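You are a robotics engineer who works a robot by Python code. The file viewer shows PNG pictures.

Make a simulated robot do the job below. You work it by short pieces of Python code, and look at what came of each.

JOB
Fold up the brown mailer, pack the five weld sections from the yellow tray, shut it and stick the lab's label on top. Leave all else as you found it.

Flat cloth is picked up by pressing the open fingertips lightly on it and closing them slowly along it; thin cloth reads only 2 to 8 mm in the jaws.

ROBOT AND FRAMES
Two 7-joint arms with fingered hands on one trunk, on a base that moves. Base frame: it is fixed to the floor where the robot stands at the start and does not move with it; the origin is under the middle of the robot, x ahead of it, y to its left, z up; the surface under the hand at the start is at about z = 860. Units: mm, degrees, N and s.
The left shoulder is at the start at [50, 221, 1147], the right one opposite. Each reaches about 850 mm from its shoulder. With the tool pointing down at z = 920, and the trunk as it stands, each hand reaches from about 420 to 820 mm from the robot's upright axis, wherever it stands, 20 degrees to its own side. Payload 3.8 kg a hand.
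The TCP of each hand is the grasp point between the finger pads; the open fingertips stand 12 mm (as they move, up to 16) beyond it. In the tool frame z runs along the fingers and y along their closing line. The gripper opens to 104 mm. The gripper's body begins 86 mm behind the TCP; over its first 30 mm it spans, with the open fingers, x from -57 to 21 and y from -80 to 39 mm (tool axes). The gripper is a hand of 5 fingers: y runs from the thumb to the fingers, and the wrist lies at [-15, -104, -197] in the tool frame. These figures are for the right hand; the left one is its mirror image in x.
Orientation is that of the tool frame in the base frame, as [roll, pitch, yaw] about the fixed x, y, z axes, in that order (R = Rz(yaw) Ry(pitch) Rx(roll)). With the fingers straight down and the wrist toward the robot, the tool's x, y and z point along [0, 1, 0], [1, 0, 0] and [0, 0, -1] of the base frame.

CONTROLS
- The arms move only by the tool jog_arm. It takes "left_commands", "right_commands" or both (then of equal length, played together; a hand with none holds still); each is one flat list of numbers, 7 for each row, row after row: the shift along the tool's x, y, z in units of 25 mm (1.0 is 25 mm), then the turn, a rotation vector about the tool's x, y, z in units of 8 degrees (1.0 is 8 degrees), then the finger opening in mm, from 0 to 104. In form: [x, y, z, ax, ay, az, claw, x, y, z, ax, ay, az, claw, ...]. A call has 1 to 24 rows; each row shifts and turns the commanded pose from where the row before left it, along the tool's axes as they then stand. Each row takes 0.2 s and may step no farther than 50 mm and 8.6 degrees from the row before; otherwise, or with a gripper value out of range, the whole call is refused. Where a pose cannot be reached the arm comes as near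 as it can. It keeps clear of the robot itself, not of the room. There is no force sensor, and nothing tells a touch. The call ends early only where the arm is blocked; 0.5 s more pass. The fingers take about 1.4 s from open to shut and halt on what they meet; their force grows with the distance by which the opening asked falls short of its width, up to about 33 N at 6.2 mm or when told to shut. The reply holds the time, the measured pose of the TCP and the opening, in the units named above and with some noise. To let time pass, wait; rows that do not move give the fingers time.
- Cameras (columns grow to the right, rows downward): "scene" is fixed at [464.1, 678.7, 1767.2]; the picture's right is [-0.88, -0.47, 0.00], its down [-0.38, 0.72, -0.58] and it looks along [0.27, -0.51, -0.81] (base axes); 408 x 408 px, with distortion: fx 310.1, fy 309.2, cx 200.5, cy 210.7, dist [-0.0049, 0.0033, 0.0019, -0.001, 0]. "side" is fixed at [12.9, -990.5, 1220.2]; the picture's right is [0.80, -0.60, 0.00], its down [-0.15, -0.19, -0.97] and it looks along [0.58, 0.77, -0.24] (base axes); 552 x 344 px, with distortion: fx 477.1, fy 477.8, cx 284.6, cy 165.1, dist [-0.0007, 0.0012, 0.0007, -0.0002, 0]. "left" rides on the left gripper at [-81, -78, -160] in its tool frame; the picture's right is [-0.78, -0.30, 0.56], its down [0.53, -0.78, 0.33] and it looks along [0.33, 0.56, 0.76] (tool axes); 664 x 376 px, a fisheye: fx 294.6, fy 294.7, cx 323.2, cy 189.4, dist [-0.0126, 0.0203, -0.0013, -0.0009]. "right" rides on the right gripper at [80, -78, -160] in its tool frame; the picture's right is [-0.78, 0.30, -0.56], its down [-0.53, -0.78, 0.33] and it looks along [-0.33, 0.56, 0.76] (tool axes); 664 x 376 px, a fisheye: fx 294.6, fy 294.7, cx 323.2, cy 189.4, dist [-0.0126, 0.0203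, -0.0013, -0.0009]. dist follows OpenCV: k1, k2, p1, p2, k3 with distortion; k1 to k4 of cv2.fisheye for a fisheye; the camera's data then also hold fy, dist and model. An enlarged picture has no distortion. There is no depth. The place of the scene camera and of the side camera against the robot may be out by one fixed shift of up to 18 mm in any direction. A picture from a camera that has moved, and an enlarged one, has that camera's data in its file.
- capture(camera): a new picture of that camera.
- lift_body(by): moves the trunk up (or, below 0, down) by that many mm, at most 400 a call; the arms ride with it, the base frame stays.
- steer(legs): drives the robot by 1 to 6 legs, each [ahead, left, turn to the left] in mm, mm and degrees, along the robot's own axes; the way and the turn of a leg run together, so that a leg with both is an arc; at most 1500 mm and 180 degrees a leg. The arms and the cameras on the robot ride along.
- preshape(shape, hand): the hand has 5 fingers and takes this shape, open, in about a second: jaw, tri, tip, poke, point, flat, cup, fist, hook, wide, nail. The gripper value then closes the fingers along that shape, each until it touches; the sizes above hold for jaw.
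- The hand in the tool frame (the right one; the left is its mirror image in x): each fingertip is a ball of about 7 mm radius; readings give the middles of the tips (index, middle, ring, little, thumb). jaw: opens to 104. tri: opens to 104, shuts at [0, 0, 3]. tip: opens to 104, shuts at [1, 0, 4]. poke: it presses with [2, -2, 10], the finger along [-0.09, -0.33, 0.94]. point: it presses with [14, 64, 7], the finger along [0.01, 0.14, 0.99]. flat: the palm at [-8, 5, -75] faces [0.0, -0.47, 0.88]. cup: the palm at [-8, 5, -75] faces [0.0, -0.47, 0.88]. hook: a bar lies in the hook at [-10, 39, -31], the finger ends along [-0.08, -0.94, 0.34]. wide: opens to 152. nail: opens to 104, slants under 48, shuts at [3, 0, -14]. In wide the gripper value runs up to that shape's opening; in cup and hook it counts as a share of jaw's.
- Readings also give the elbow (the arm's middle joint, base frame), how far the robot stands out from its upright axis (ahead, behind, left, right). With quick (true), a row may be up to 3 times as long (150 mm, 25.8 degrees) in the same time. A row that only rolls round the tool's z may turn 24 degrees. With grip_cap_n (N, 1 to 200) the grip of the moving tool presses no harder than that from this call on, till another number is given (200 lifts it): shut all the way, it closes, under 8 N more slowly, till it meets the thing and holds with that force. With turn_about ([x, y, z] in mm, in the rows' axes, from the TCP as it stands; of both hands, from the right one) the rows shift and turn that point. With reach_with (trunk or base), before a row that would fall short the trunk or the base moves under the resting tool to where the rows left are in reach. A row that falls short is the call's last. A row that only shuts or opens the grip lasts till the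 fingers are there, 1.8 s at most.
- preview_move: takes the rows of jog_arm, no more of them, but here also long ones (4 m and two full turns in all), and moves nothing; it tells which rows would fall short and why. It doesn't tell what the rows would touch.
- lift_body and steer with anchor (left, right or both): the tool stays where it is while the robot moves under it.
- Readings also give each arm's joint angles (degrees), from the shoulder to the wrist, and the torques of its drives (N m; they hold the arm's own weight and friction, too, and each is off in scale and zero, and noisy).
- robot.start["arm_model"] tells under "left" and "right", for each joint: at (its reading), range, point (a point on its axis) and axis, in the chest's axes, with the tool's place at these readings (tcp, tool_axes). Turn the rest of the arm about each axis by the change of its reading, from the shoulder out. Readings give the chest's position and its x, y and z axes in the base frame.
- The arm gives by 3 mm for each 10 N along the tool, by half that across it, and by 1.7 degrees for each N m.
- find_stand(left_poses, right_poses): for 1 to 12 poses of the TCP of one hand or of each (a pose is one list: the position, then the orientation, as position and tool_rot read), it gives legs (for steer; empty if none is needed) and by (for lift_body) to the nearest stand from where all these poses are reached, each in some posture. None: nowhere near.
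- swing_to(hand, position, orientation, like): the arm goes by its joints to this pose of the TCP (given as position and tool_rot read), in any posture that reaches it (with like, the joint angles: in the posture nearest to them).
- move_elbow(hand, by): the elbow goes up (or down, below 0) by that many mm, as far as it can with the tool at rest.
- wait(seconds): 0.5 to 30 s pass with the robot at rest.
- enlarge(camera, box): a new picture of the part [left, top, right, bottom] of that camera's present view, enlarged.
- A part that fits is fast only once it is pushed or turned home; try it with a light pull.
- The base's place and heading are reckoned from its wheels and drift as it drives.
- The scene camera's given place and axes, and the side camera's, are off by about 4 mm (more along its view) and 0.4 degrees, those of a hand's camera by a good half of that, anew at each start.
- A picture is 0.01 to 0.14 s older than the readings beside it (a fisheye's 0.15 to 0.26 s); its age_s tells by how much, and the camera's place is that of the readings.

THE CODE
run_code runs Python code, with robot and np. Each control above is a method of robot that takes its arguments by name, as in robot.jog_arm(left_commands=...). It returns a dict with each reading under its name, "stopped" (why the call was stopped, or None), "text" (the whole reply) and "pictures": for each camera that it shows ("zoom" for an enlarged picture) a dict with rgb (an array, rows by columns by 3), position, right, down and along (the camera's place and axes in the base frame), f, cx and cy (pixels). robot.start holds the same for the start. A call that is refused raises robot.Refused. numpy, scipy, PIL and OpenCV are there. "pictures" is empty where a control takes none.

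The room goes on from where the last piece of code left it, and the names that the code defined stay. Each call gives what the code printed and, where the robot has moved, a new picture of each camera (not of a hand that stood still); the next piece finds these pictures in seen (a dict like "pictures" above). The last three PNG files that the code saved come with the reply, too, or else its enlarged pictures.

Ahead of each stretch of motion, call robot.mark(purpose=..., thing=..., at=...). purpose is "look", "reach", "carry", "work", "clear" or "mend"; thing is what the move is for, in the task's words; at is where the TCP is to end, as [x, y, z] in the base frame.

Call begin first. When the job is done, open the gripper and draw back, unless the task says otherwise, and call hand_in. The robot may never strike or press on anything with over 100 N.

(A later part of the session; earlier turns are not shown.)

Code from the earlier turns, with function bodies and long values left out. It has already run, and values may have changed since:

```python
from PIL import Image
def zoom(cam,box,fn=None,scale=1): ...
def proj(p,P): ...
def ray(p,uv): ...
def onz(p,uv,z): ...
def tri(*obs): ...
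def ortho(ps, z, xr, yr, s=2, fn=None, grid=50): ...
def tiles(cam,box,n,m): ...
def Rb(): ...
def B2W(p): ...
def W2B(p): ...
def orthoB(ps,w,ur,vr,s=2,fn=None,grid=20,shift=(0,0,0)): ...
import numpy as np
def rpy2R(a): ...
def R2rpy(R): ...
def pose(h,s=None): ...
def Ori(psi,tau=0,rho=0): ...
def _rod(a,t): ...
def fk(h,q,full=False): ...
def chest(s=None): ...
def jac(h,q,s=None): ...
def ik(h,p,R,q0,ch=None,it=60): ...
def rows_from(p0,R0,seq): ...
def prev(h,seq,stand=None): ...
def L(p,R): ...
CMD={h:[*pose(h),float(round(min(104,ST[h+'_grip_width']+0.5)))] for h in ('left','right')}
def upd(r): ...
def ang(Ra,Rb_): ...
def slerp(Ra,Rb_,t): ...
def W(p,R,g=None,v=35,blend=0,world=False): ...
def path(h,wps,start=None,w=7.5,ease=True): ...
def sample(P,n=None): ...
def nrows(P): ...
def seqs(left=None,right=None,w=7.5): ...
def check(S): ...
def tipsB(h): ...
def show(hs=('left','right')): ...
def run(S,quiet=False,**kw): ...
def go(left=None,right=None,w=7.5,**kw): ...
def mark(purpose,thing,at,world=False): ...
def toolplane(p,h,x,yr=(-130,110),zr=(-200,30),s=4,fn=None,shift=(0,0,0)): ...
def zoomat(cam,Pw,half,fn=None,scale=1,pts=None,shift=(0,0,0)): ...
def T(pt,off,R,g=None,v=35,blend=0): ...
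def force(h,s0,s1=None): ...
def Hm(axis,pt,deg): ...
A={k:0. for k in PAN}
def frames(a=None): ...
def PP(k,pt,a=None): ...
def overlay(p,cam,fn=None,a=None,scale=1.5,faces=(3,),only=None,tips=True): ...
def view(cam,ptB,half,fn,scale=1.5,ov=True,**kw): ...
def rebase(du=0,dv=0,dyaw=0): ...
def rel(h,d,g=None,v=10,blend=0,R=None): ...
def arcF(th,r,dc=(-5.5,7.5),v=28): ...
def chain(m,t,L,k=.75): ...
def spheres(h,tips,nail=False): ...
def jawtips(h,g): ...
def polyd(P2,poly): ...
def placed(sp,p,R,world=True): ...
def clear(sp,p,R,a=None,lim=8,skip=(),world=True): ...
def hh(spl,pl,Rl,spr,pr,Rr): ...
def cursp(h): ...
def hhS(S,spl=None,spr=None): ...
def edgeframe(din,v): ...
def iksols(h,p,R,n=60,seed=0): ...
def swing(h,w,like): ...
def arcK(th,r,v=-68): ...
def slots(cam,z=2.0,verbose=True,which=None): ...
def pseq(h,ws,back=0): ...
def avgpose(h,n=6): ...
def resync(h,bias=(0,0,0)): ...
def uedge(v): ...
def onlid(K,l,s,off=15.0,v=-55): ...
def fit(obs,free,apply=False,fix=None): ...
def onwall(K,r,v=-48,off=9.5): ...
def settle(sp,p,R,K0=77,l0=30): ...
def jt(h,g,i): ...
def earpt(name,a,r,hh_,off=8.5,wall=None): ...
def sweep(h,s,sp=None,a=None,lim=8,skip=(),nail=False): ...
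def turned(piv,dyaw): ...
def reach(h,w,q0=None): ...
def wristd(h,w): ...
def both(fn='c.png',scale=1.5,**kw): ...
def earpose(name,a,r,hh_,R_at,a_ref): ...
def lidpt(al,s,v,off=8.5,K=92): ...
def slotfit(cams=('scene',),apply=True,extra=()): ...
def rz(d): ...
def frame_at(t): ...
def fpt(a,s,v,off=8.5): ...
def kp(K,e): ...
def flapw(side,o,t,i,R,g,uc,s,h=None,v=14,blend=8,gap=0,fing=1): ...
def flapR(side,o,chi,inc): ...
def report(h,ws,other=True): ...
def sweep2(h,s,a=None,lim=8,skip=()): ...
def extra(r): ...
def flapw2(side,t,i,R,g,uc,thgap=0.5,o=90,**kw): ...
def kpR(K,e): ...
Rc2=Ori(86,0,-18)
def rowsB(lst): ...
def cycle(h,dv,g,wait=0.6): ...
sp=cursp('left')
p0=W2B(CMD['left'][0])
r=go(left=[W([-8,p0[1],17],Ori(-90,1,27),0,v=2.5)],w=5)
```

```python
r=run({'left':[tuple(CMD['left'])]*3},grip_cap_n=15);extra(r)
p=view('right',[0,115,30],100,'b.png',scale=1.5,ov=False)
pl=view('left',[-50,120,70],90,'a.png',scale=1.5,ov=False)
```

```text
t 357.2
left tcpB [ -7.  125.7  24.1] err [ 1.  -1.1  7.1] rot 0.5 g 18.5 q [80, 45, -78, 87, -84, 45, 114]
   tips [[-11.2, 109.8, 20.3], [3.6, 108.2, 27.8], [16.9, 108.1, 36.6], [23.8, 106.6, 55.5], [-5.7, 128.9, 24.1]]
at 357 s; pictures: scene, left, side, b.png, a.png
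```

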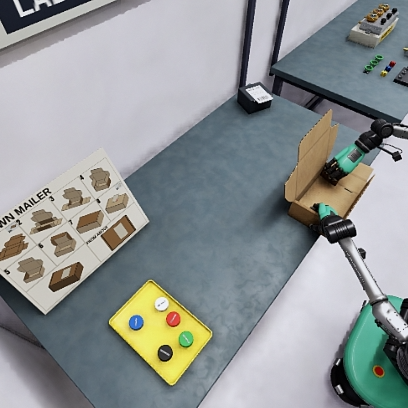

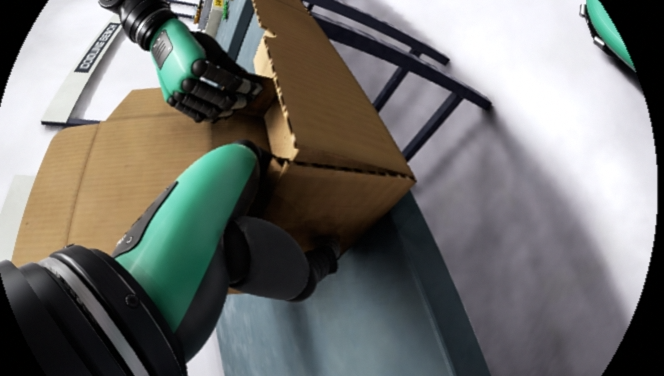

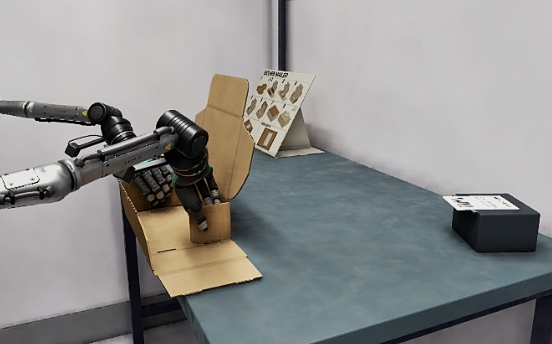

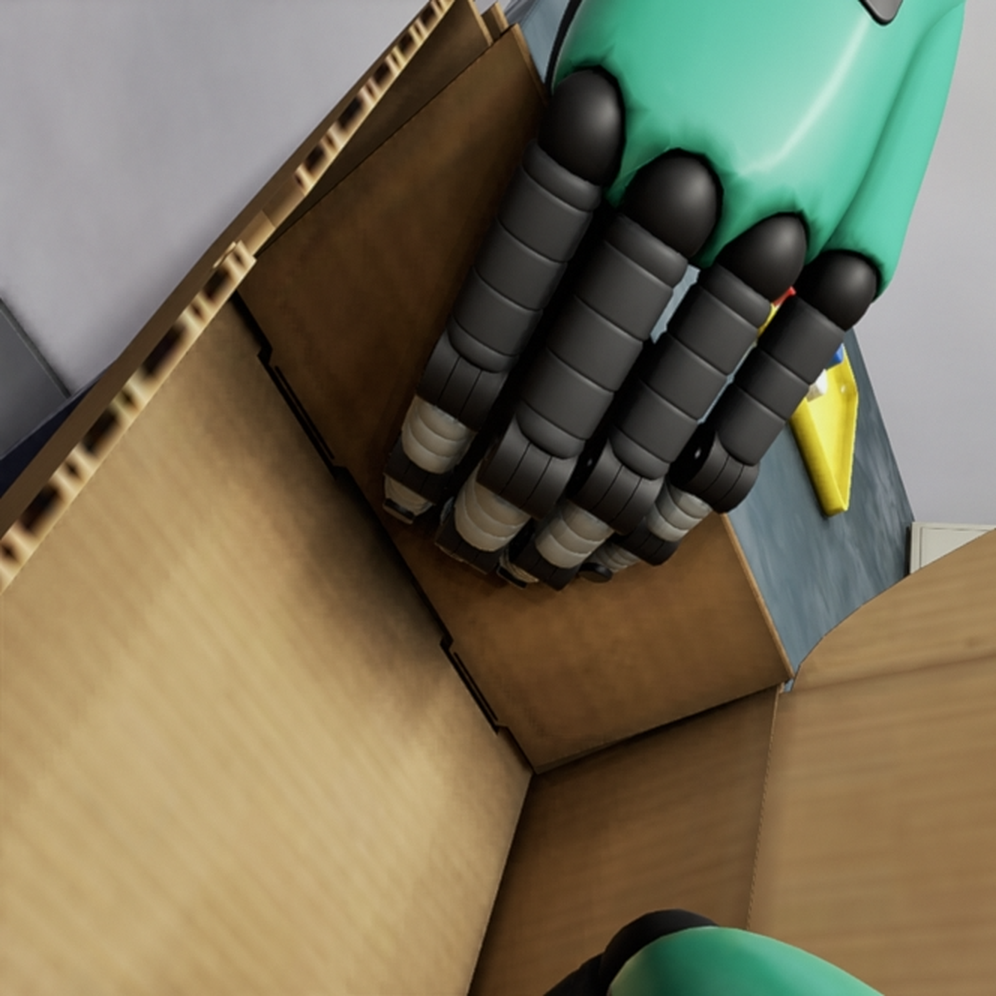

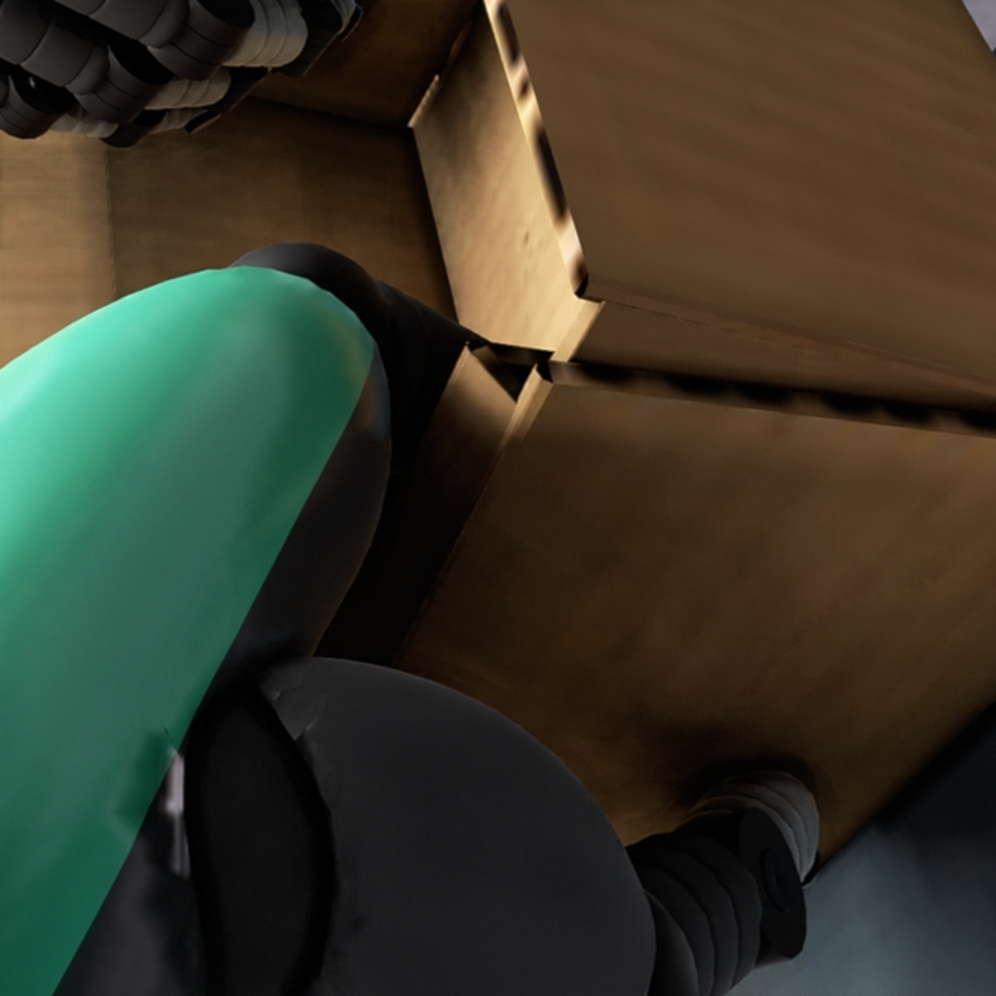

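```python
r=go(left=[W([-8,p0[1]-1,10],Ori(-90,0,29),0,v=2.5)],w=5);extra(r)
p=view('right',[0,115,30],100,'b.png',scale=1.5,ov=False)
pl=view('left',[-50,120,70],90,'a.png',scale=1.5,ov=False)
```

```text
t 358.5
left tcpB [ -5.3 126.   18.1] err [2.7 0.2 8.1] rot 0.3 g 17.8 q [80, 45, -79, 88, -88, 43, 116]
   tips [[-8.8, 109.5, 13.1], [5.6, 108.2, 21.0], [18.7, 107.3, 31.6], [24.8, 106.7, 50.1], [-4.1, 129.2, 18.2]]
at 358 s; pictures: scene, left, side, b.png, a.png
```

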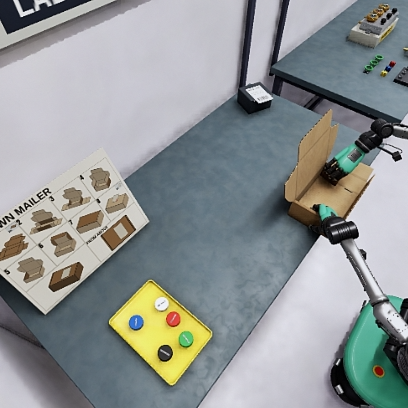

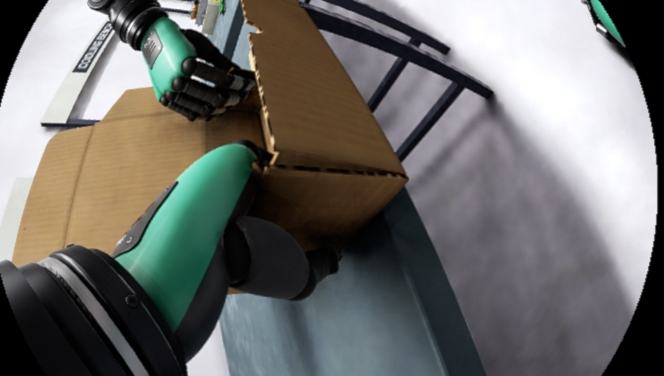

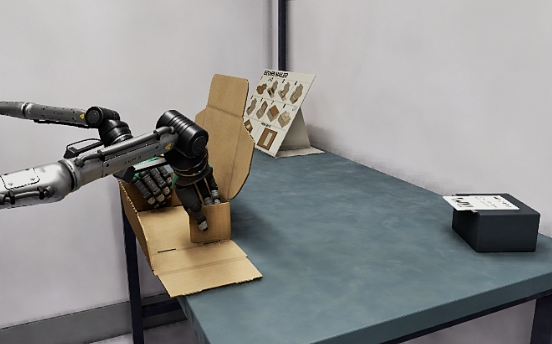

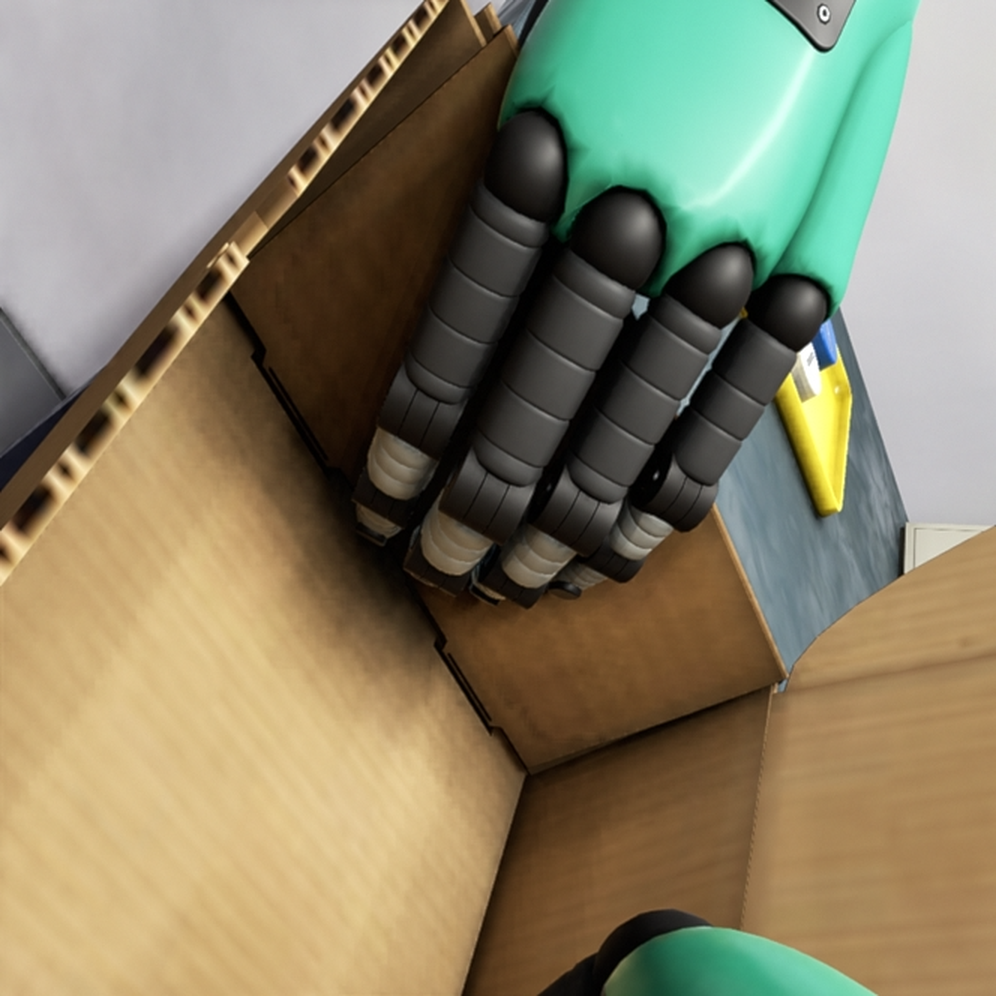

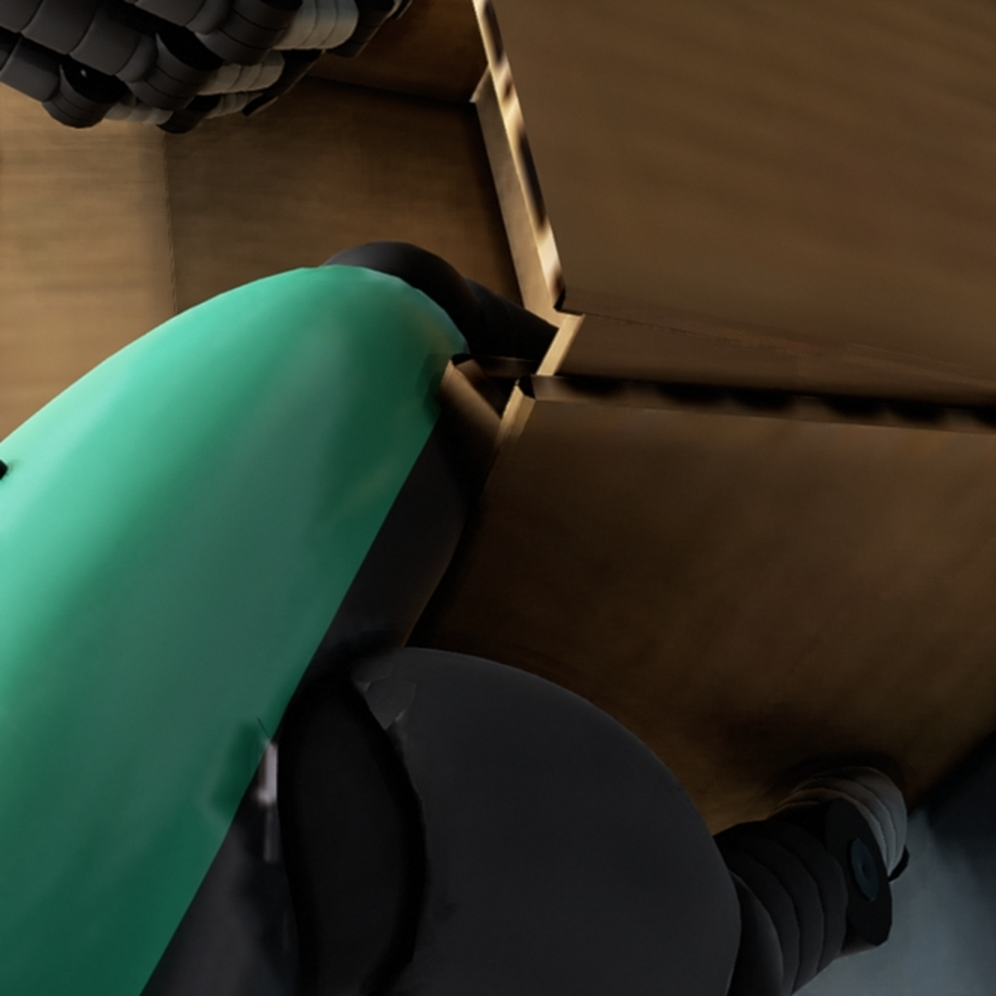

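```python
r=go(left=[W([-6,p0[1]-1,6],Ori(-90,3,33),0,v=2.5)],w=3);extra(r)
p=view('right',[0,115,30],100,'b.png',scale=1.5,ov=False)
pl=view('left',[-50,120,70],90,'a.png',scale=1.5,ov=False)
```

```text
t 359.4
left tcpB [ -4.4 124.7  18.1] err [ 1.6 -1.1 12.1] rot 1.9 g 17.9 q [78, 46, -78, 89, -87, 40, 113]
   tips [[-8.9, 109.1, 13.4], [6.2, 107.6, 22.9], [18.4, 107.7, 33.5], [24.1, 106.1, 52.0], [-4.8, 129.2, 17.3]]
at 359 s; pictures: scene, side, b.png, a.png
```

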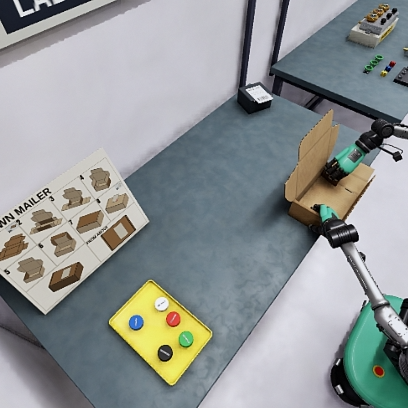

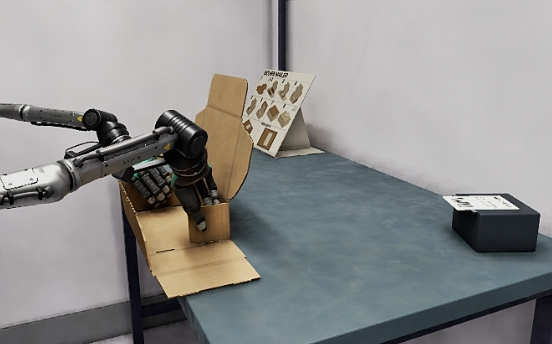

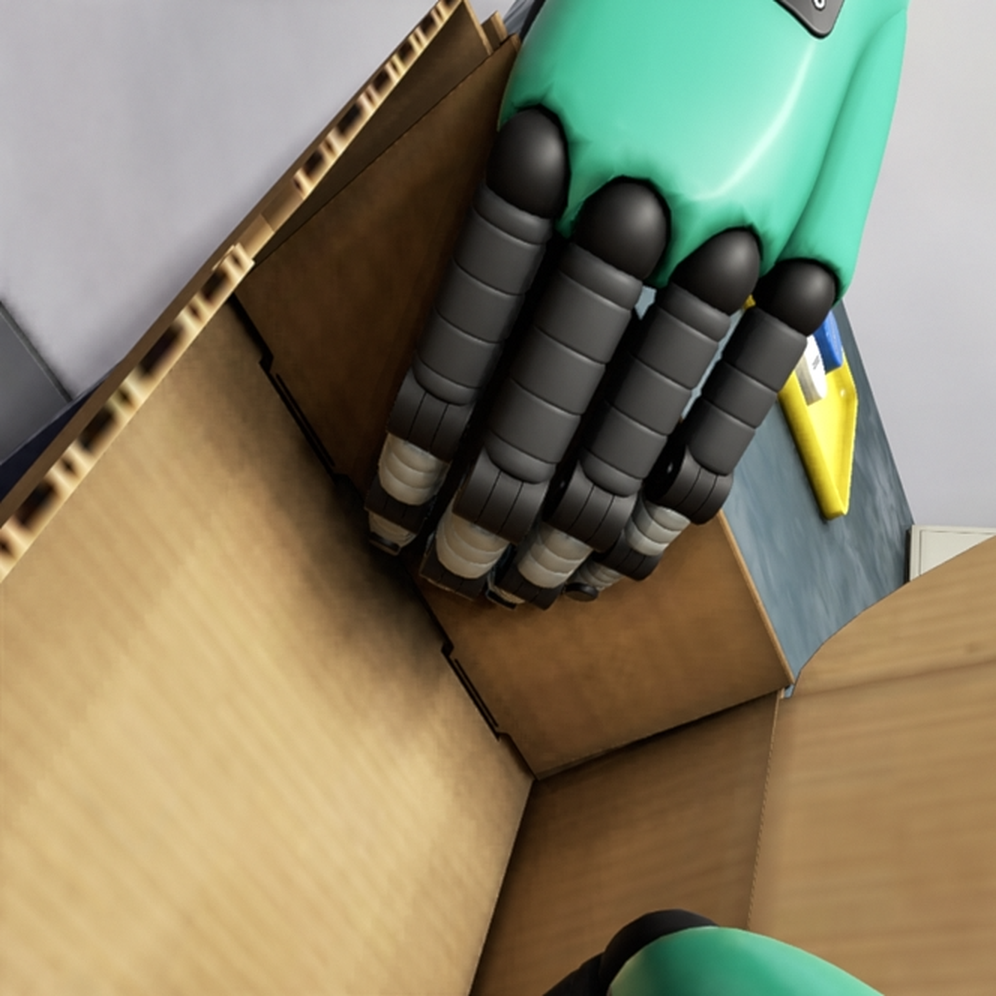

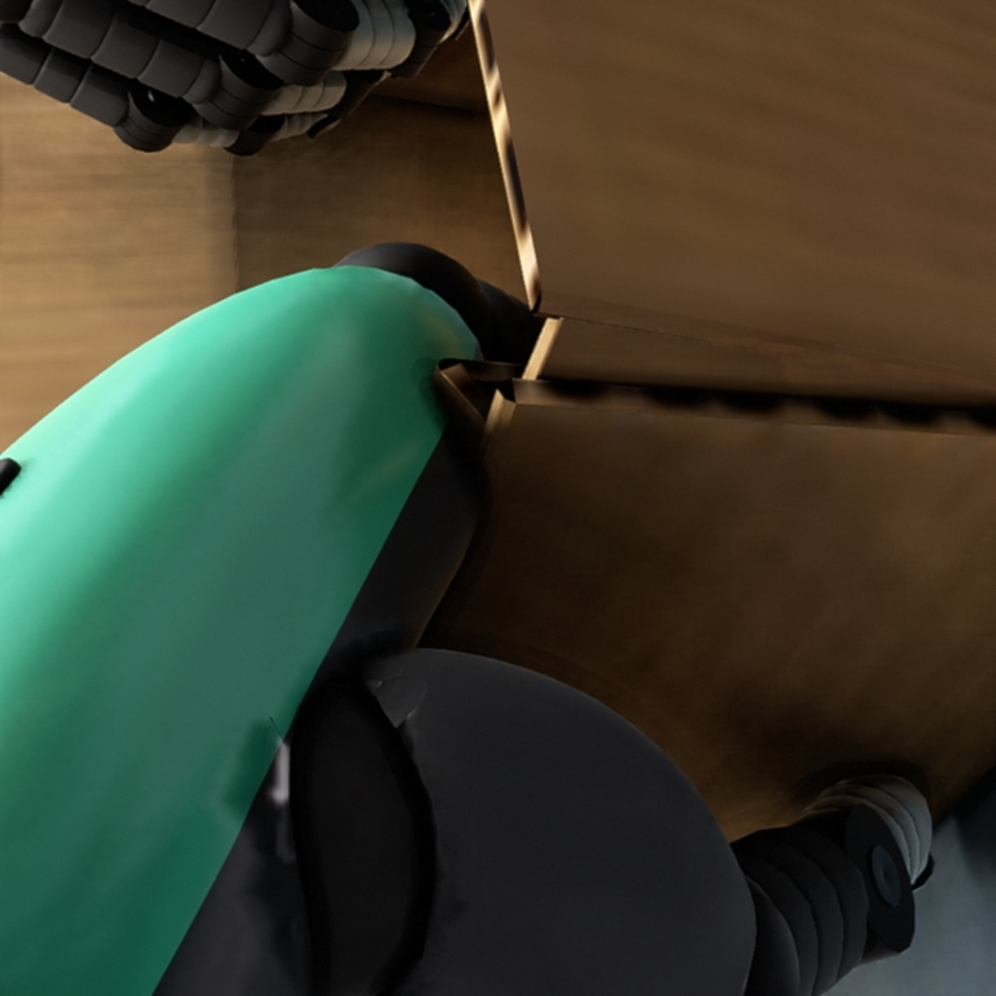

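```python
r=go(left=[W([-6,p0[1]-1,17],Ori(-90,2,31),0,v=6)],w=3);extra(r)
slots('side',which=[(-42,-116.9)]);slots('scene',which=[(-42,-116.9)]);slots('right',which=[(-42,-116.9)])
spL=cursp('left')
for psi,tau,rho,u in((85,0,0,25),(85,0,-6,25),(75,0,0,25),(60,0,0,30),(45,5,0,35),(85,-8,0,25)):
    g=60;w=T([u,118,92],jt('right',g,0),Ori(psi,tau,rho),g);sp=spheres('right',jawtips('right',g))
    print(psi,tau,rho,u,wristd('right',w),hh(sp,w['p'],w['R'],spL,*pose('left')),clear(sp,w['p'],w['R'],lim=8),pseq('right',[W([20,-110,120],Rc2),w])[:90])
pc=view('scene',[0,60,40],60,'a.png',scale=2,faces=(0,))
```

```text
t 360.4
left tcpB [ -4.4 125.   19.3] err [ 1.6 -0.8  2.3] rot 0.8 g 17.1 q [78, 46, -79, 89, -87, 41, 114]
   tips [[-8.1, 110.1, 14.4], [6.3, 107.9, 23.7], [18.2, 108.0, 33.6], [25.3, 106.9, 51.9], [-3.9, 128.9, 18.9]]
side {(-42, -116.9): (np.float64(-1.4), np.float64(2.0))}
scene {(-42, -116.9): (np.float64(-2.0), np.float64(0.9))}
right {(-42, -116.9): (np.float64(-2.9), np.float64(1.4))}
85 0 0 25 628 (12.7, 'idx3', 'lit1') {'lid:lit2': 6.8, 'lid:lit3': 2.8, 'oL:idx3': 6.6, 'oL:mid3': 6.6, 'tL:idx3': 1.1, 'tL:mid3': 0.8, 'tL:ring3': 4.8, 'iL:idx3': 2.3, 'iL:mid3': 1.8, 'iL:ring3': 5.8, 'dL:lit2': 5.3, 'dL:lit3': 2.7} right hand would fall short: row 2 (row 2: the arm is stretched; short by 3.0 mm and 0.0 d
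85 0 -6 25 609 (12.7, 'idx3', 'lit1') {'lid:lit3': 6.3, 'oL:idx3': 6.6, 'tL:idx3': 1.1, 'tL:mid3': 2.5, 'iL:idx3': 2.3, 'iL:mid3': 3.5, 'dL:lit3': 6.2} every row is in reach
75 0 0 25 605 (12.7, 'idx3', 'lit1') {'lid:lit2': 5.9, 'lid:lit3': 4.1, 'oL:idx3': 6.6, 'oL:mid3': 8.0, 'tL:idx3': 1.1, 'tL:mid3': 1.9, 'tL:ring3': 7.1, 'iL:idx3': 2.3, 'iL:mid3': 2.1, 'iL:ring3': 7.0, 'dL:lit2': 6.0, 'dL:lit3': 5.8} every row is in reach
60 0 0 30 578 (16.6, 'idx3', 'lit2') {'lid:lit2': 4.5, 'lid:lit3': 4.0, 'oL:idx3': 6.6, 'tL:idx3': 1.1, 'tL:mid3': 4.7, 'iL:idx3': 2.3, 'iL:mid3': 4.0} every row is in reach
45 5 0 35 542 (18.7, 'th3', 'ring1') {'lid:lit3': 7.7, 'oL:idx3': 6.6, 'tL:idx3': 1.1, 'tL:mid3': 7.5, 'iL:idx3': 2.3, 'iL:mid3': 6.4} every row is in reach
85 -8 0 25 640 (12.7, 'idx3', 'lit1') {'lid:lit3': 3.3, 'oL:idx3': 6.6, 'oL:mid3': 6.6, 'tL:idx3': 1.1, 'tL:mid3': 0.8, 'tL:ring3': 4.5, 'iL:idx3': 2.3, 'iL:mid3': 1.8, 'iL:ring3': 5.6, 'dL:lit2': 4.7, 'dL:lit3': 2.5} right hand would fall short: row 2 (row 2: the arm is stretched; short by 20.0 mm and 2.0
at 360 s; pictures: scene, side, a.png
```

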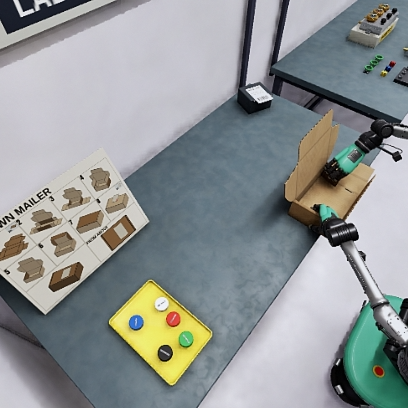

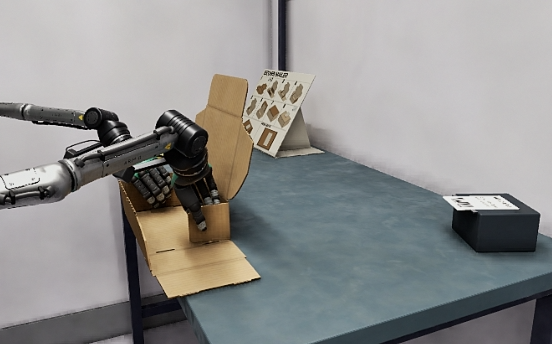

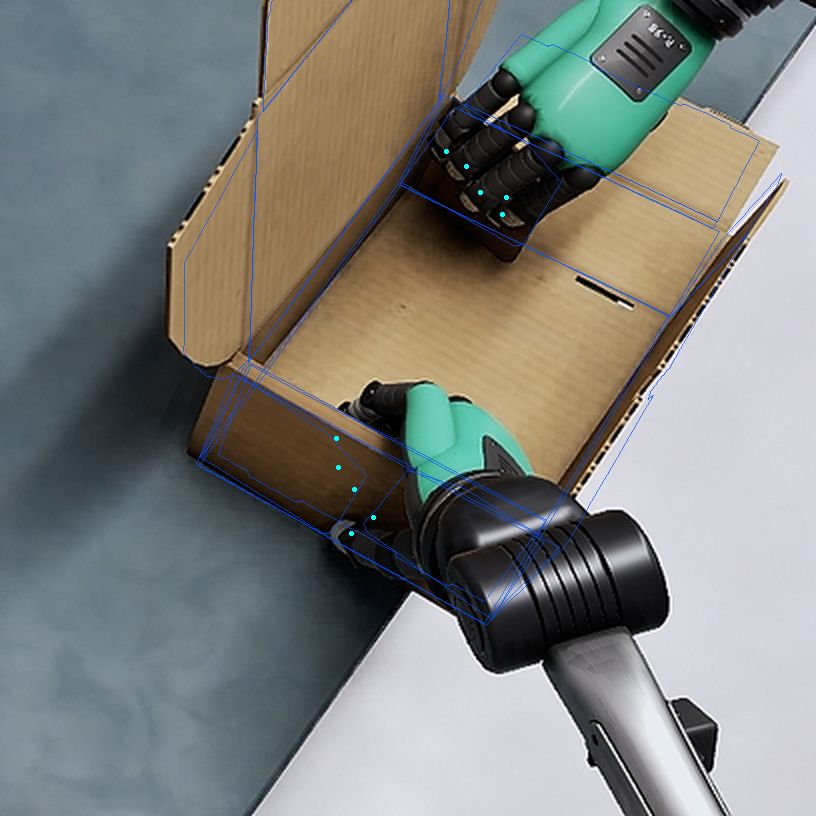

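```python
obs=[(pc,'scene',(188,453),2,'oL',[80.5,123.8,0]),(pc,'scene',(228,363),2,'oL',[80.5,201.2,0]),(pc,'scene',(605,291),2,'base',[-42,-116.9,2]),(pc,'scene',(779,146),2,'iR',[-73.7,-284.6,3])]
fit(obs,['du','dv','dyaw'],apply=True);show()
I60=jt('right',60,0);RT_=Ori(83,0,-3)
pr0=W2B(CMD['right'][0]);Rr0=Rb().T@CMD['right'][1]
wR=[W(pr0+[0,-3,7],Rr0,36,v=6,blend=3),W(pr0+[-12,-3,75],Rr0,50,v=24,blend=25),T([20,70,118],I60,RT_,60,v=40,blend=30),T([20,118,101],I60,RT_,60,v=16)]
S=seqs(right=wR);print(len(S['right']),sweep2('right',S['right'][3:],a={'K':88}),hhS(S,spr=spheres('right',jawtips('right',60))),wristd('right',wR[-1]));check(S)
```

```text
{'du': 1.3, 'dv': -1.5, 'dyaw': -2.3} res px [2, -1, -1, -1, 0, 1, -1, 1]
{'o': array([ 382.77685048, -131.19221047,  860.        ]), 'yaw': np.float64(-11.724229142911778)}
left tcpB [-10.7 126.1  19.3] err [ 1.7 -0.8  2.3] rot 0.8 g 17.1 q [78, 46, -79, 89, -87, 41, 114]
   tips [[-13.9, 111.1, 14.4], [0.6, 109.5, 23.7], [12.5, 110.1, 33.6], [19.6, 109.3, 51.9], [-10.4, 130.0, 18.9]]
right tcpB [  27.8 -103.1   38.9] err [-0.9  0.2  5.2] rot 0.8 g 0.3 q [76, 34, -62, 69, 92, -64, -68]
   tips [[23.3, -100.1, 34.4], [39.4, -102.2, 39.1], [52.7, -104.8, 49.3], [63.8, -92.1, 63.9], [27.2, -111.8, 36.0]]
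13 {'table': (51.9, 0, 'idx3')} (14.5, 'lit1', 'idx3', 11) 609
right 13 rows: every row is in reach
at 360 s; pictures: scene, side
```

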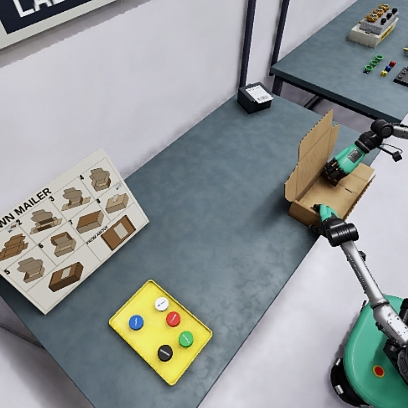

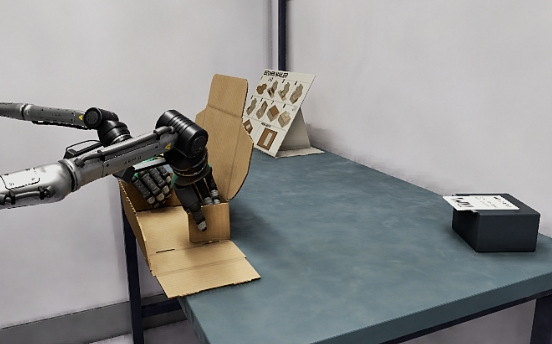

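```python
mark('reach','mailer: top of the left side wall',W2B(wR[-1]['p']))
run(S);show(['left'])
A.update(K=88,eKR=82,tL=52,iL=128)
p=view('right',[30,118,85],70,'b.png',scale=1.5,faces=(0,),only=['iL','tL','oL','K'])
pc=view('scene',[30,118,60],40,'a.png',scale=2,faces=(0,),only=['iL','tL','oL','K'])
ps=view('side',[0,118,50],60,'c.png',scale=2,faces=(0,),only=['iL','tL','oL','K'])
```

```text
t 364.1
right tcpB [ 20.6  81.5 104.8] err [-0.7  0.9  0.1] rot 0.2 g 59.1 q [91, 1, -64, 37, 91, -73, -52]
   tips [[19.5, 119.2, 99.9], [35.4, 117.3, 101.1], [53.0, 114.1, 106.7], [67.6, 116.0, 118.4], [16.3, 43.6, 101.8]]
left tcpB [-10.6 125.3  20. ] err [ 1.9 -1.6  3. ] rot 0.4 g 16.1 q [78, 46, -78, 89, -86, 41, 114]
   tips [[-13.7, 110.2, 15.1], [0.6, 108.6, 24.5], [12.9, 108.1, 34.6], [19.9, 107.6, 52.7], [-10.2, 129.2, 19.5]]
at 364 s; pictures: scene, right, side, b.png, a.png, c.png
```

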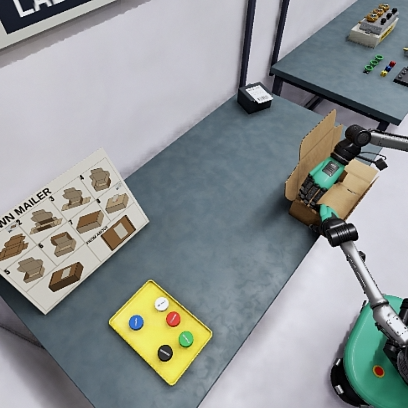

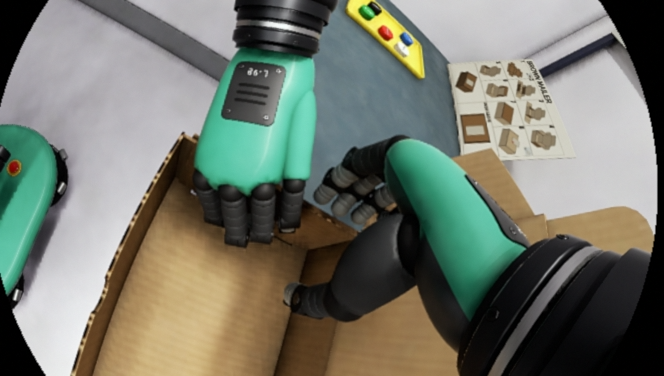

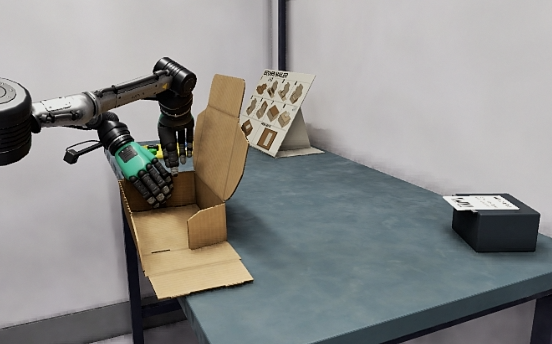

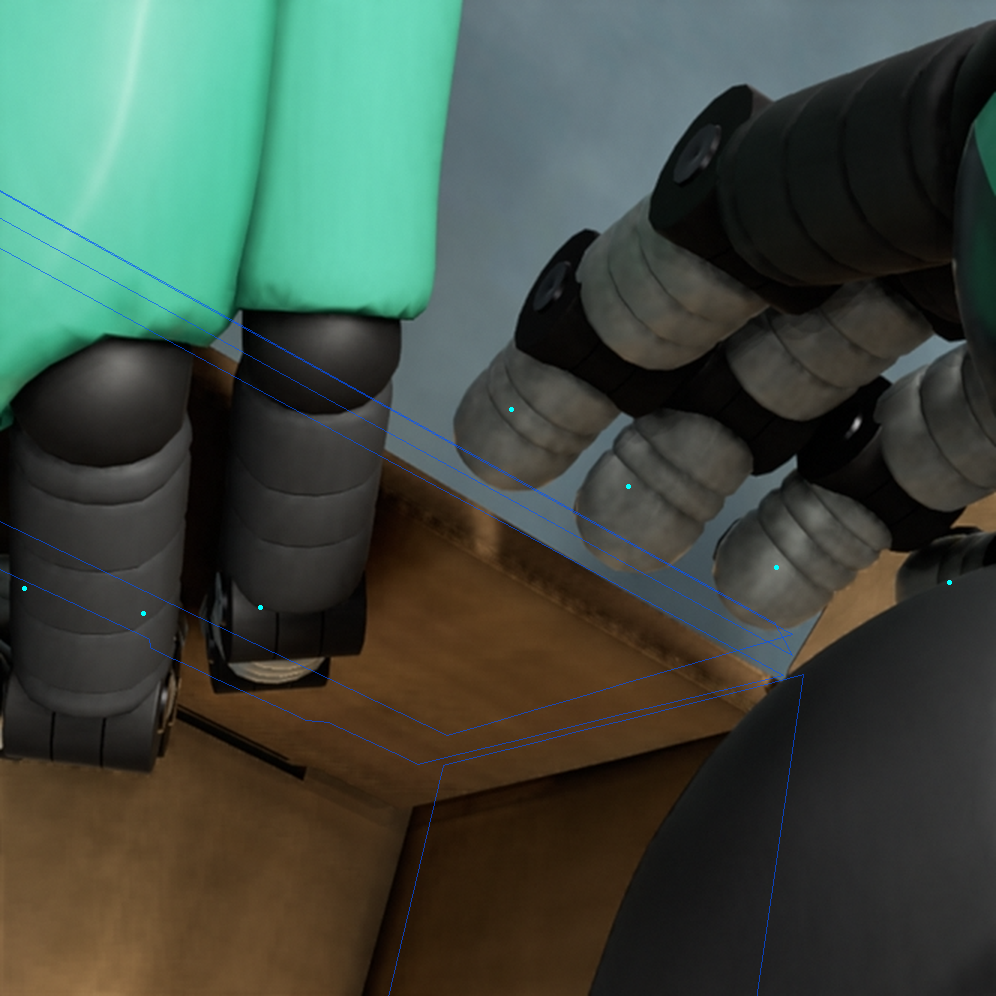

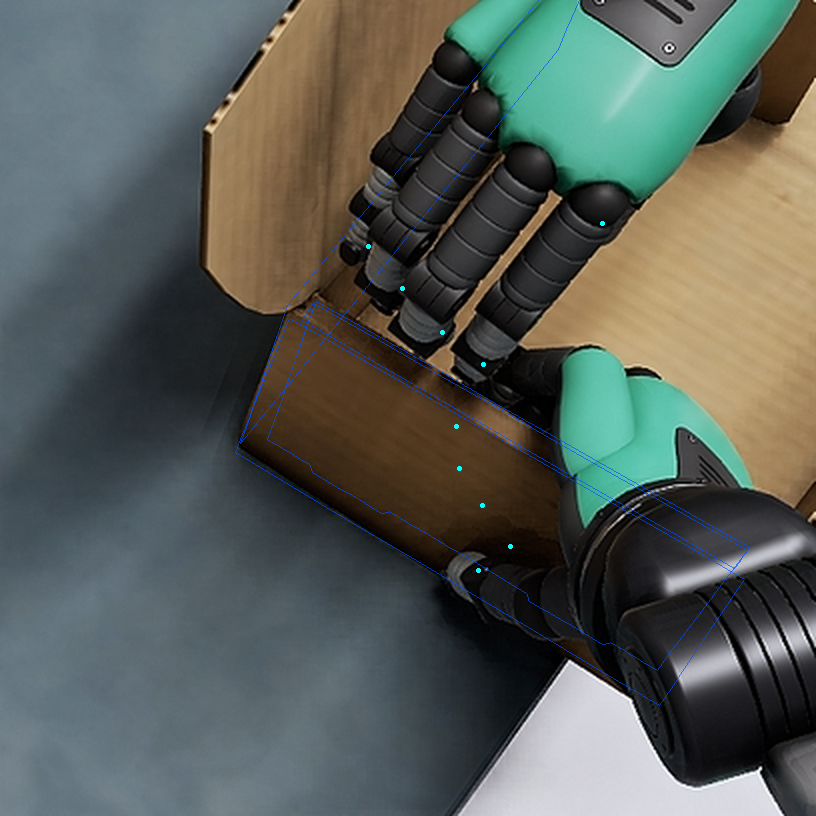

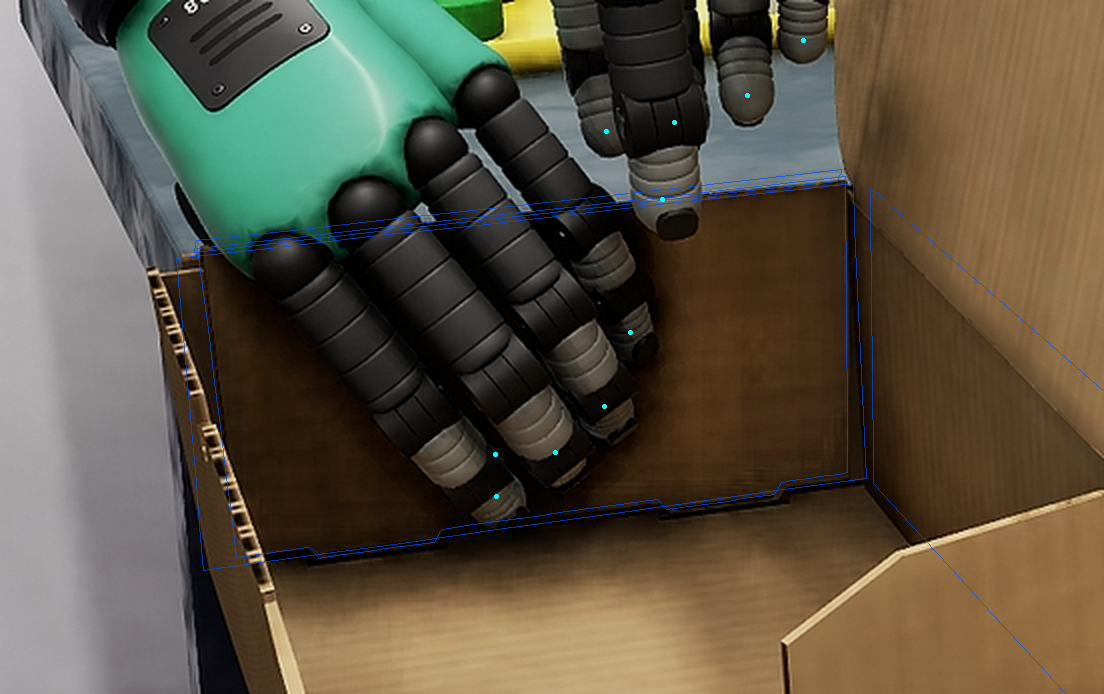

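```python
def pp(P,pic=p,s=1.5): return ((proj(pic,B2W(P))[0]+.5)*s).round()
print('tip',pp(tipsB('right')[0]),pp(tipsB('right')[1]))
for h_ in(80,83,85):
    print(h_,[(v,pp([28,v,h_]).tolist()) for v in(112,115,118,121,124)])
print('bottom corner',[(v,pp([74,v,3]).tolist()) for v in(109,112,115,118)])
print('slot end',[(v,pp([58,v,3]).tolist()) for v in(109,112,114.5,118)])
Image.fromarray(p['rgb']).resize((996,996),Image.LANCZOS).save('b.png')
```

```text
tip [511. 409.] [628. 487.]
80 [(112, [452.0, 548.0]), (115, [458.0, 525.0]), (118, [463.0, 502.0]), (121, [469.0, 480.0]), (124, [475.0, 458.0])]
83 [(112, [467.0, 542.0]), (115, [473.0, 519.0]), (118, [479.0, 496.0]), (121, [484.0, 473.0]), (124, [490.0, 450.0])]
85 [(112, [477.0, 537.0]), (115, [483.0, 514.0]), (118, [489.0, 491.0]), (121, [494.0, 468.0]), (124, [500.0, 446.0])]
bottom corner [(109, [396.0, 818.0]), (112, [400.0, 799.0]), (115, [405.0, 781.0]), (118, [409.0, 762.0])]
slot end [(109, [308.0, 779.0]), (112, [313.0, 760.0]), (114.5, [318.0, 744.0]), (118, [324.0, 722.0])]
at 364 s; pictures: b.png
```

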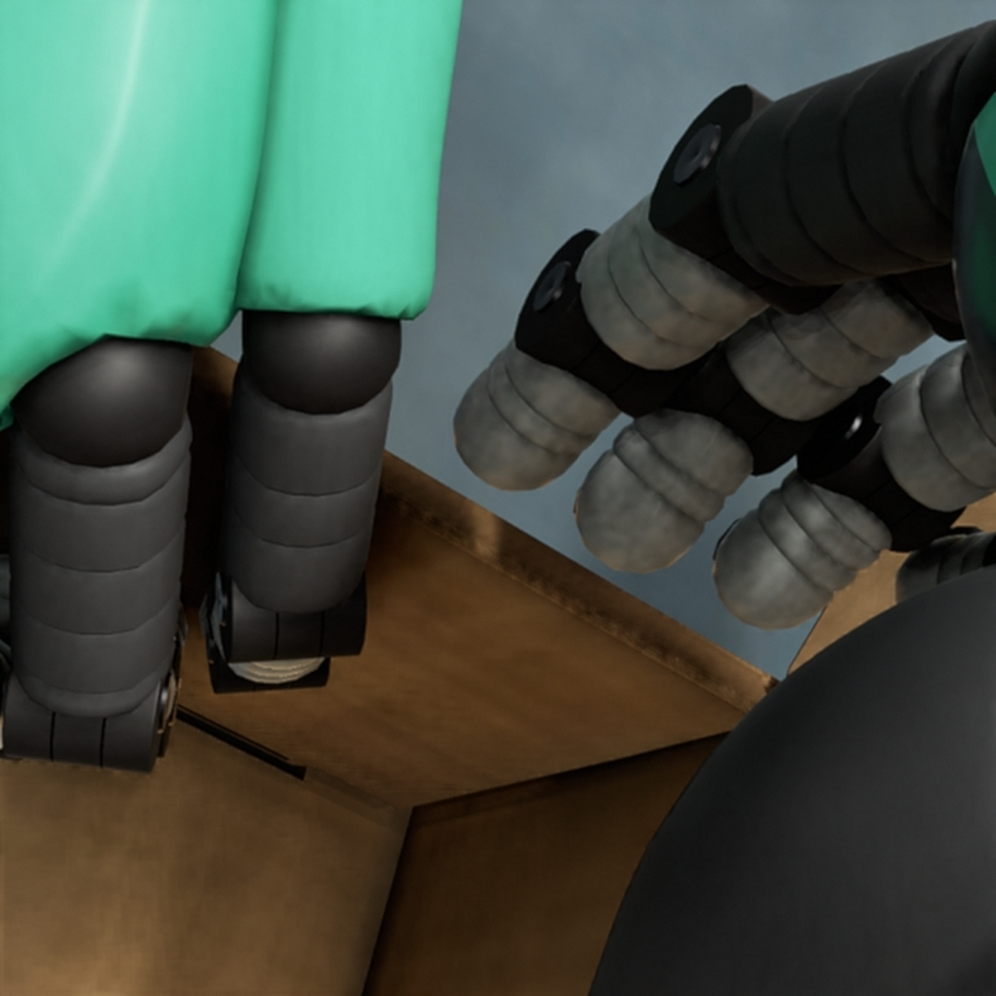

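```python
w=T([20,116.5,82],I60,RT_,60,v=5)
mark('work','mailer: press the left wall top down till the tabs click',W2B(w['p']))
r=go(right=[T([20,116.5,94],I60,RT_,60,v=6),{**w,'v':3.5}]);extra(r);show(['left'])
p=view('right',[30,118,85],70,'b.png',scale=1.5,ov=False)
ps=view('side',[0,118,50],60,'c.png',scale=2,ov=False)
```

```text
t 365.8
right tcpB [21.5 79.7 93.2] err [0.2 0.7 7.5] rot 1.0 g 58.6 q [89, 2, -63, 38, 91, -71, -53]
   tips [[20.4, 117.5, 88.9], [37.3, 112.9, 91.5], [53.9, 112.3, 95.8], [68.5, 114.0, 107.6], [17.1, 41.9, 89.7]]
left tcpB [-10.7 125.4  20. ] err [ 1.7 -1.5  3. ] rot 0.3 g 16.1 q [78, 46, -78, 89, -86, 41, 113]
   tips [[-13.9, 110.4, 15.1], [0.5, 108.7, 24.5], [12.8, 108.3, 34.7], [19.7, 107.7, 52.7], [-10.4, 129.3, 19.5]]
at 366 s; pictures: scene, right, side, b.png, c.png
```

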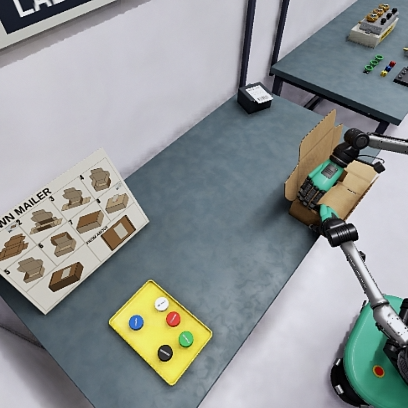

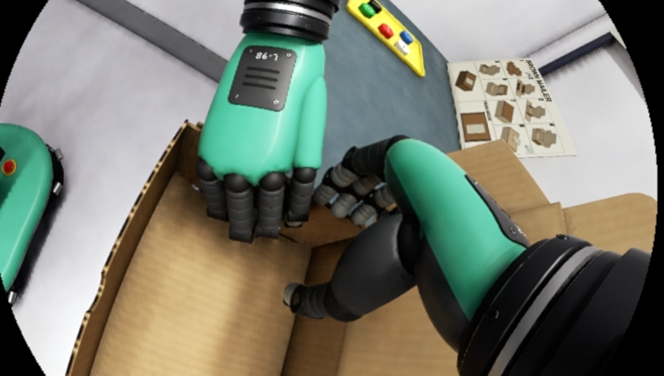

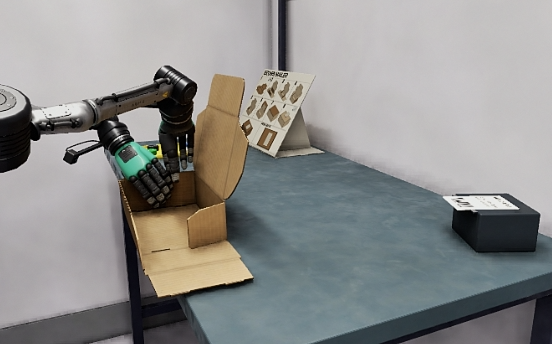

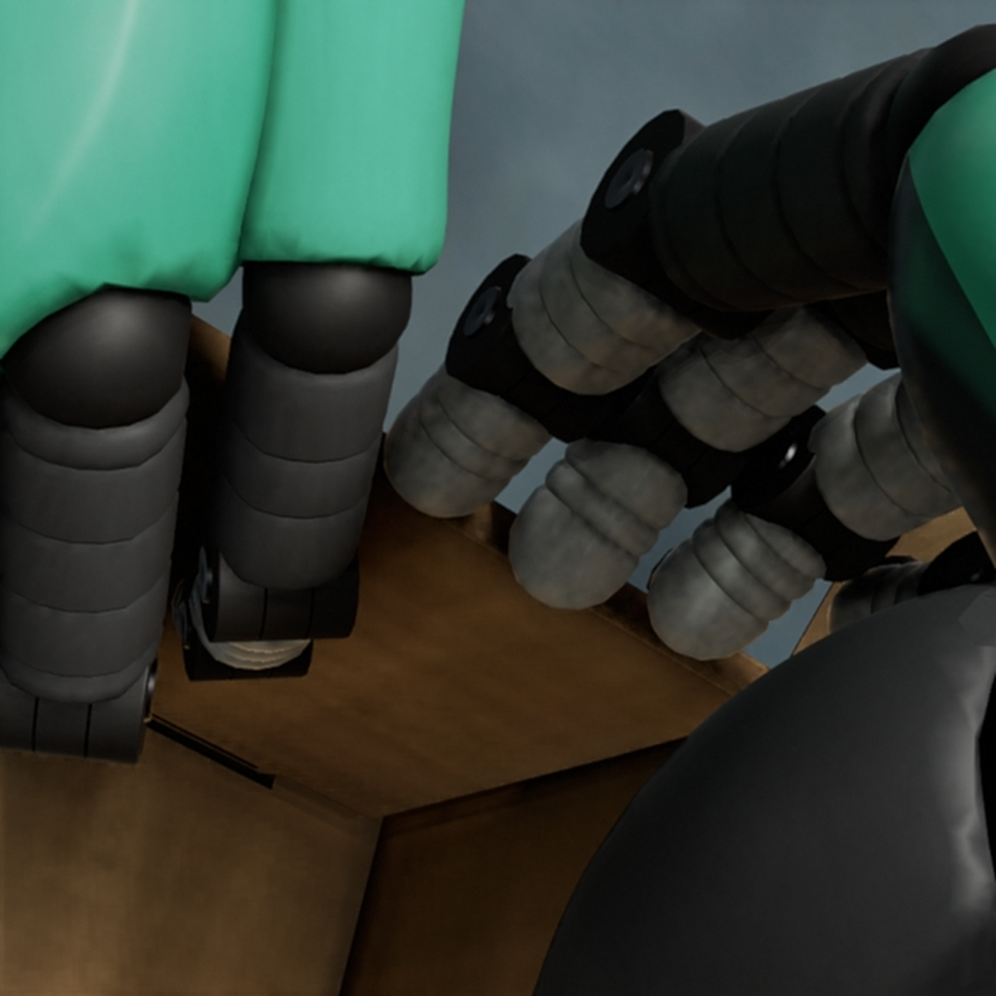

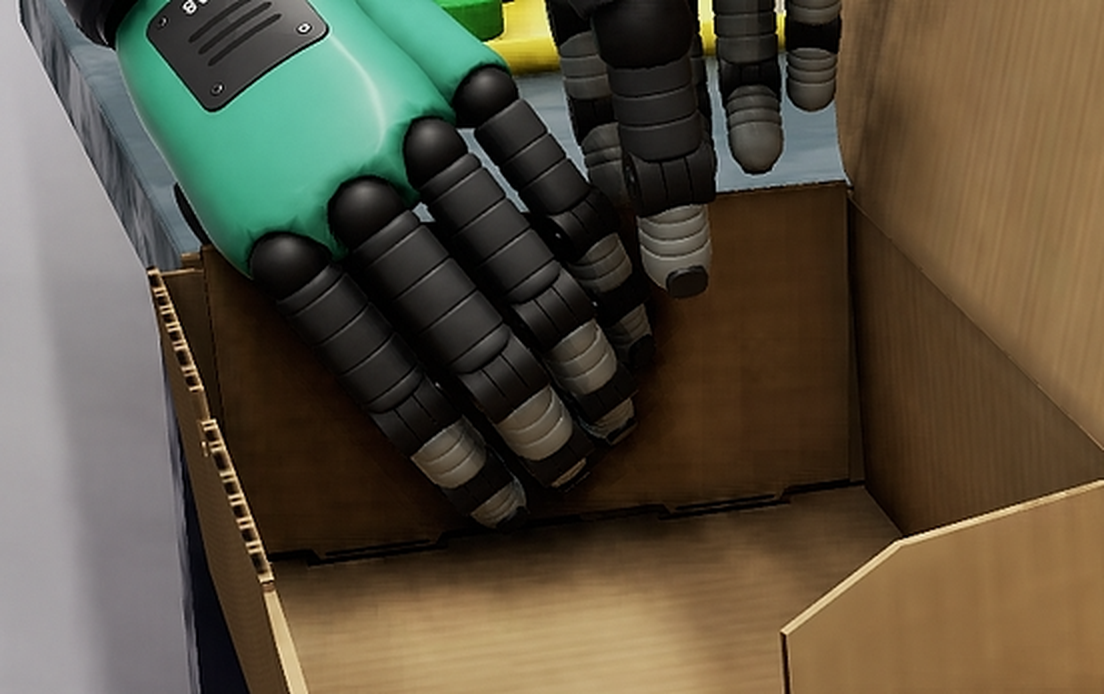

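```python
def bright(pic,fn,g=0.55,scale=1.5):
    im=(255*(pic['rgb']/255.)**g).astype(np.uint8);im=Image.fromarray(im);im.resize((int(im.width*scale),int(im.height*scale)),Image.LANCZOS).save(fn)
p=zoomat('right',B2W([50,112,3]),32);bright(p,'b.png')
ps=zoomat('side',B2W([0,116,8]),46);bright(ps,'c.png',scale=2.5)
```

```text
at 366 s; pictures: b.png, c.png
```

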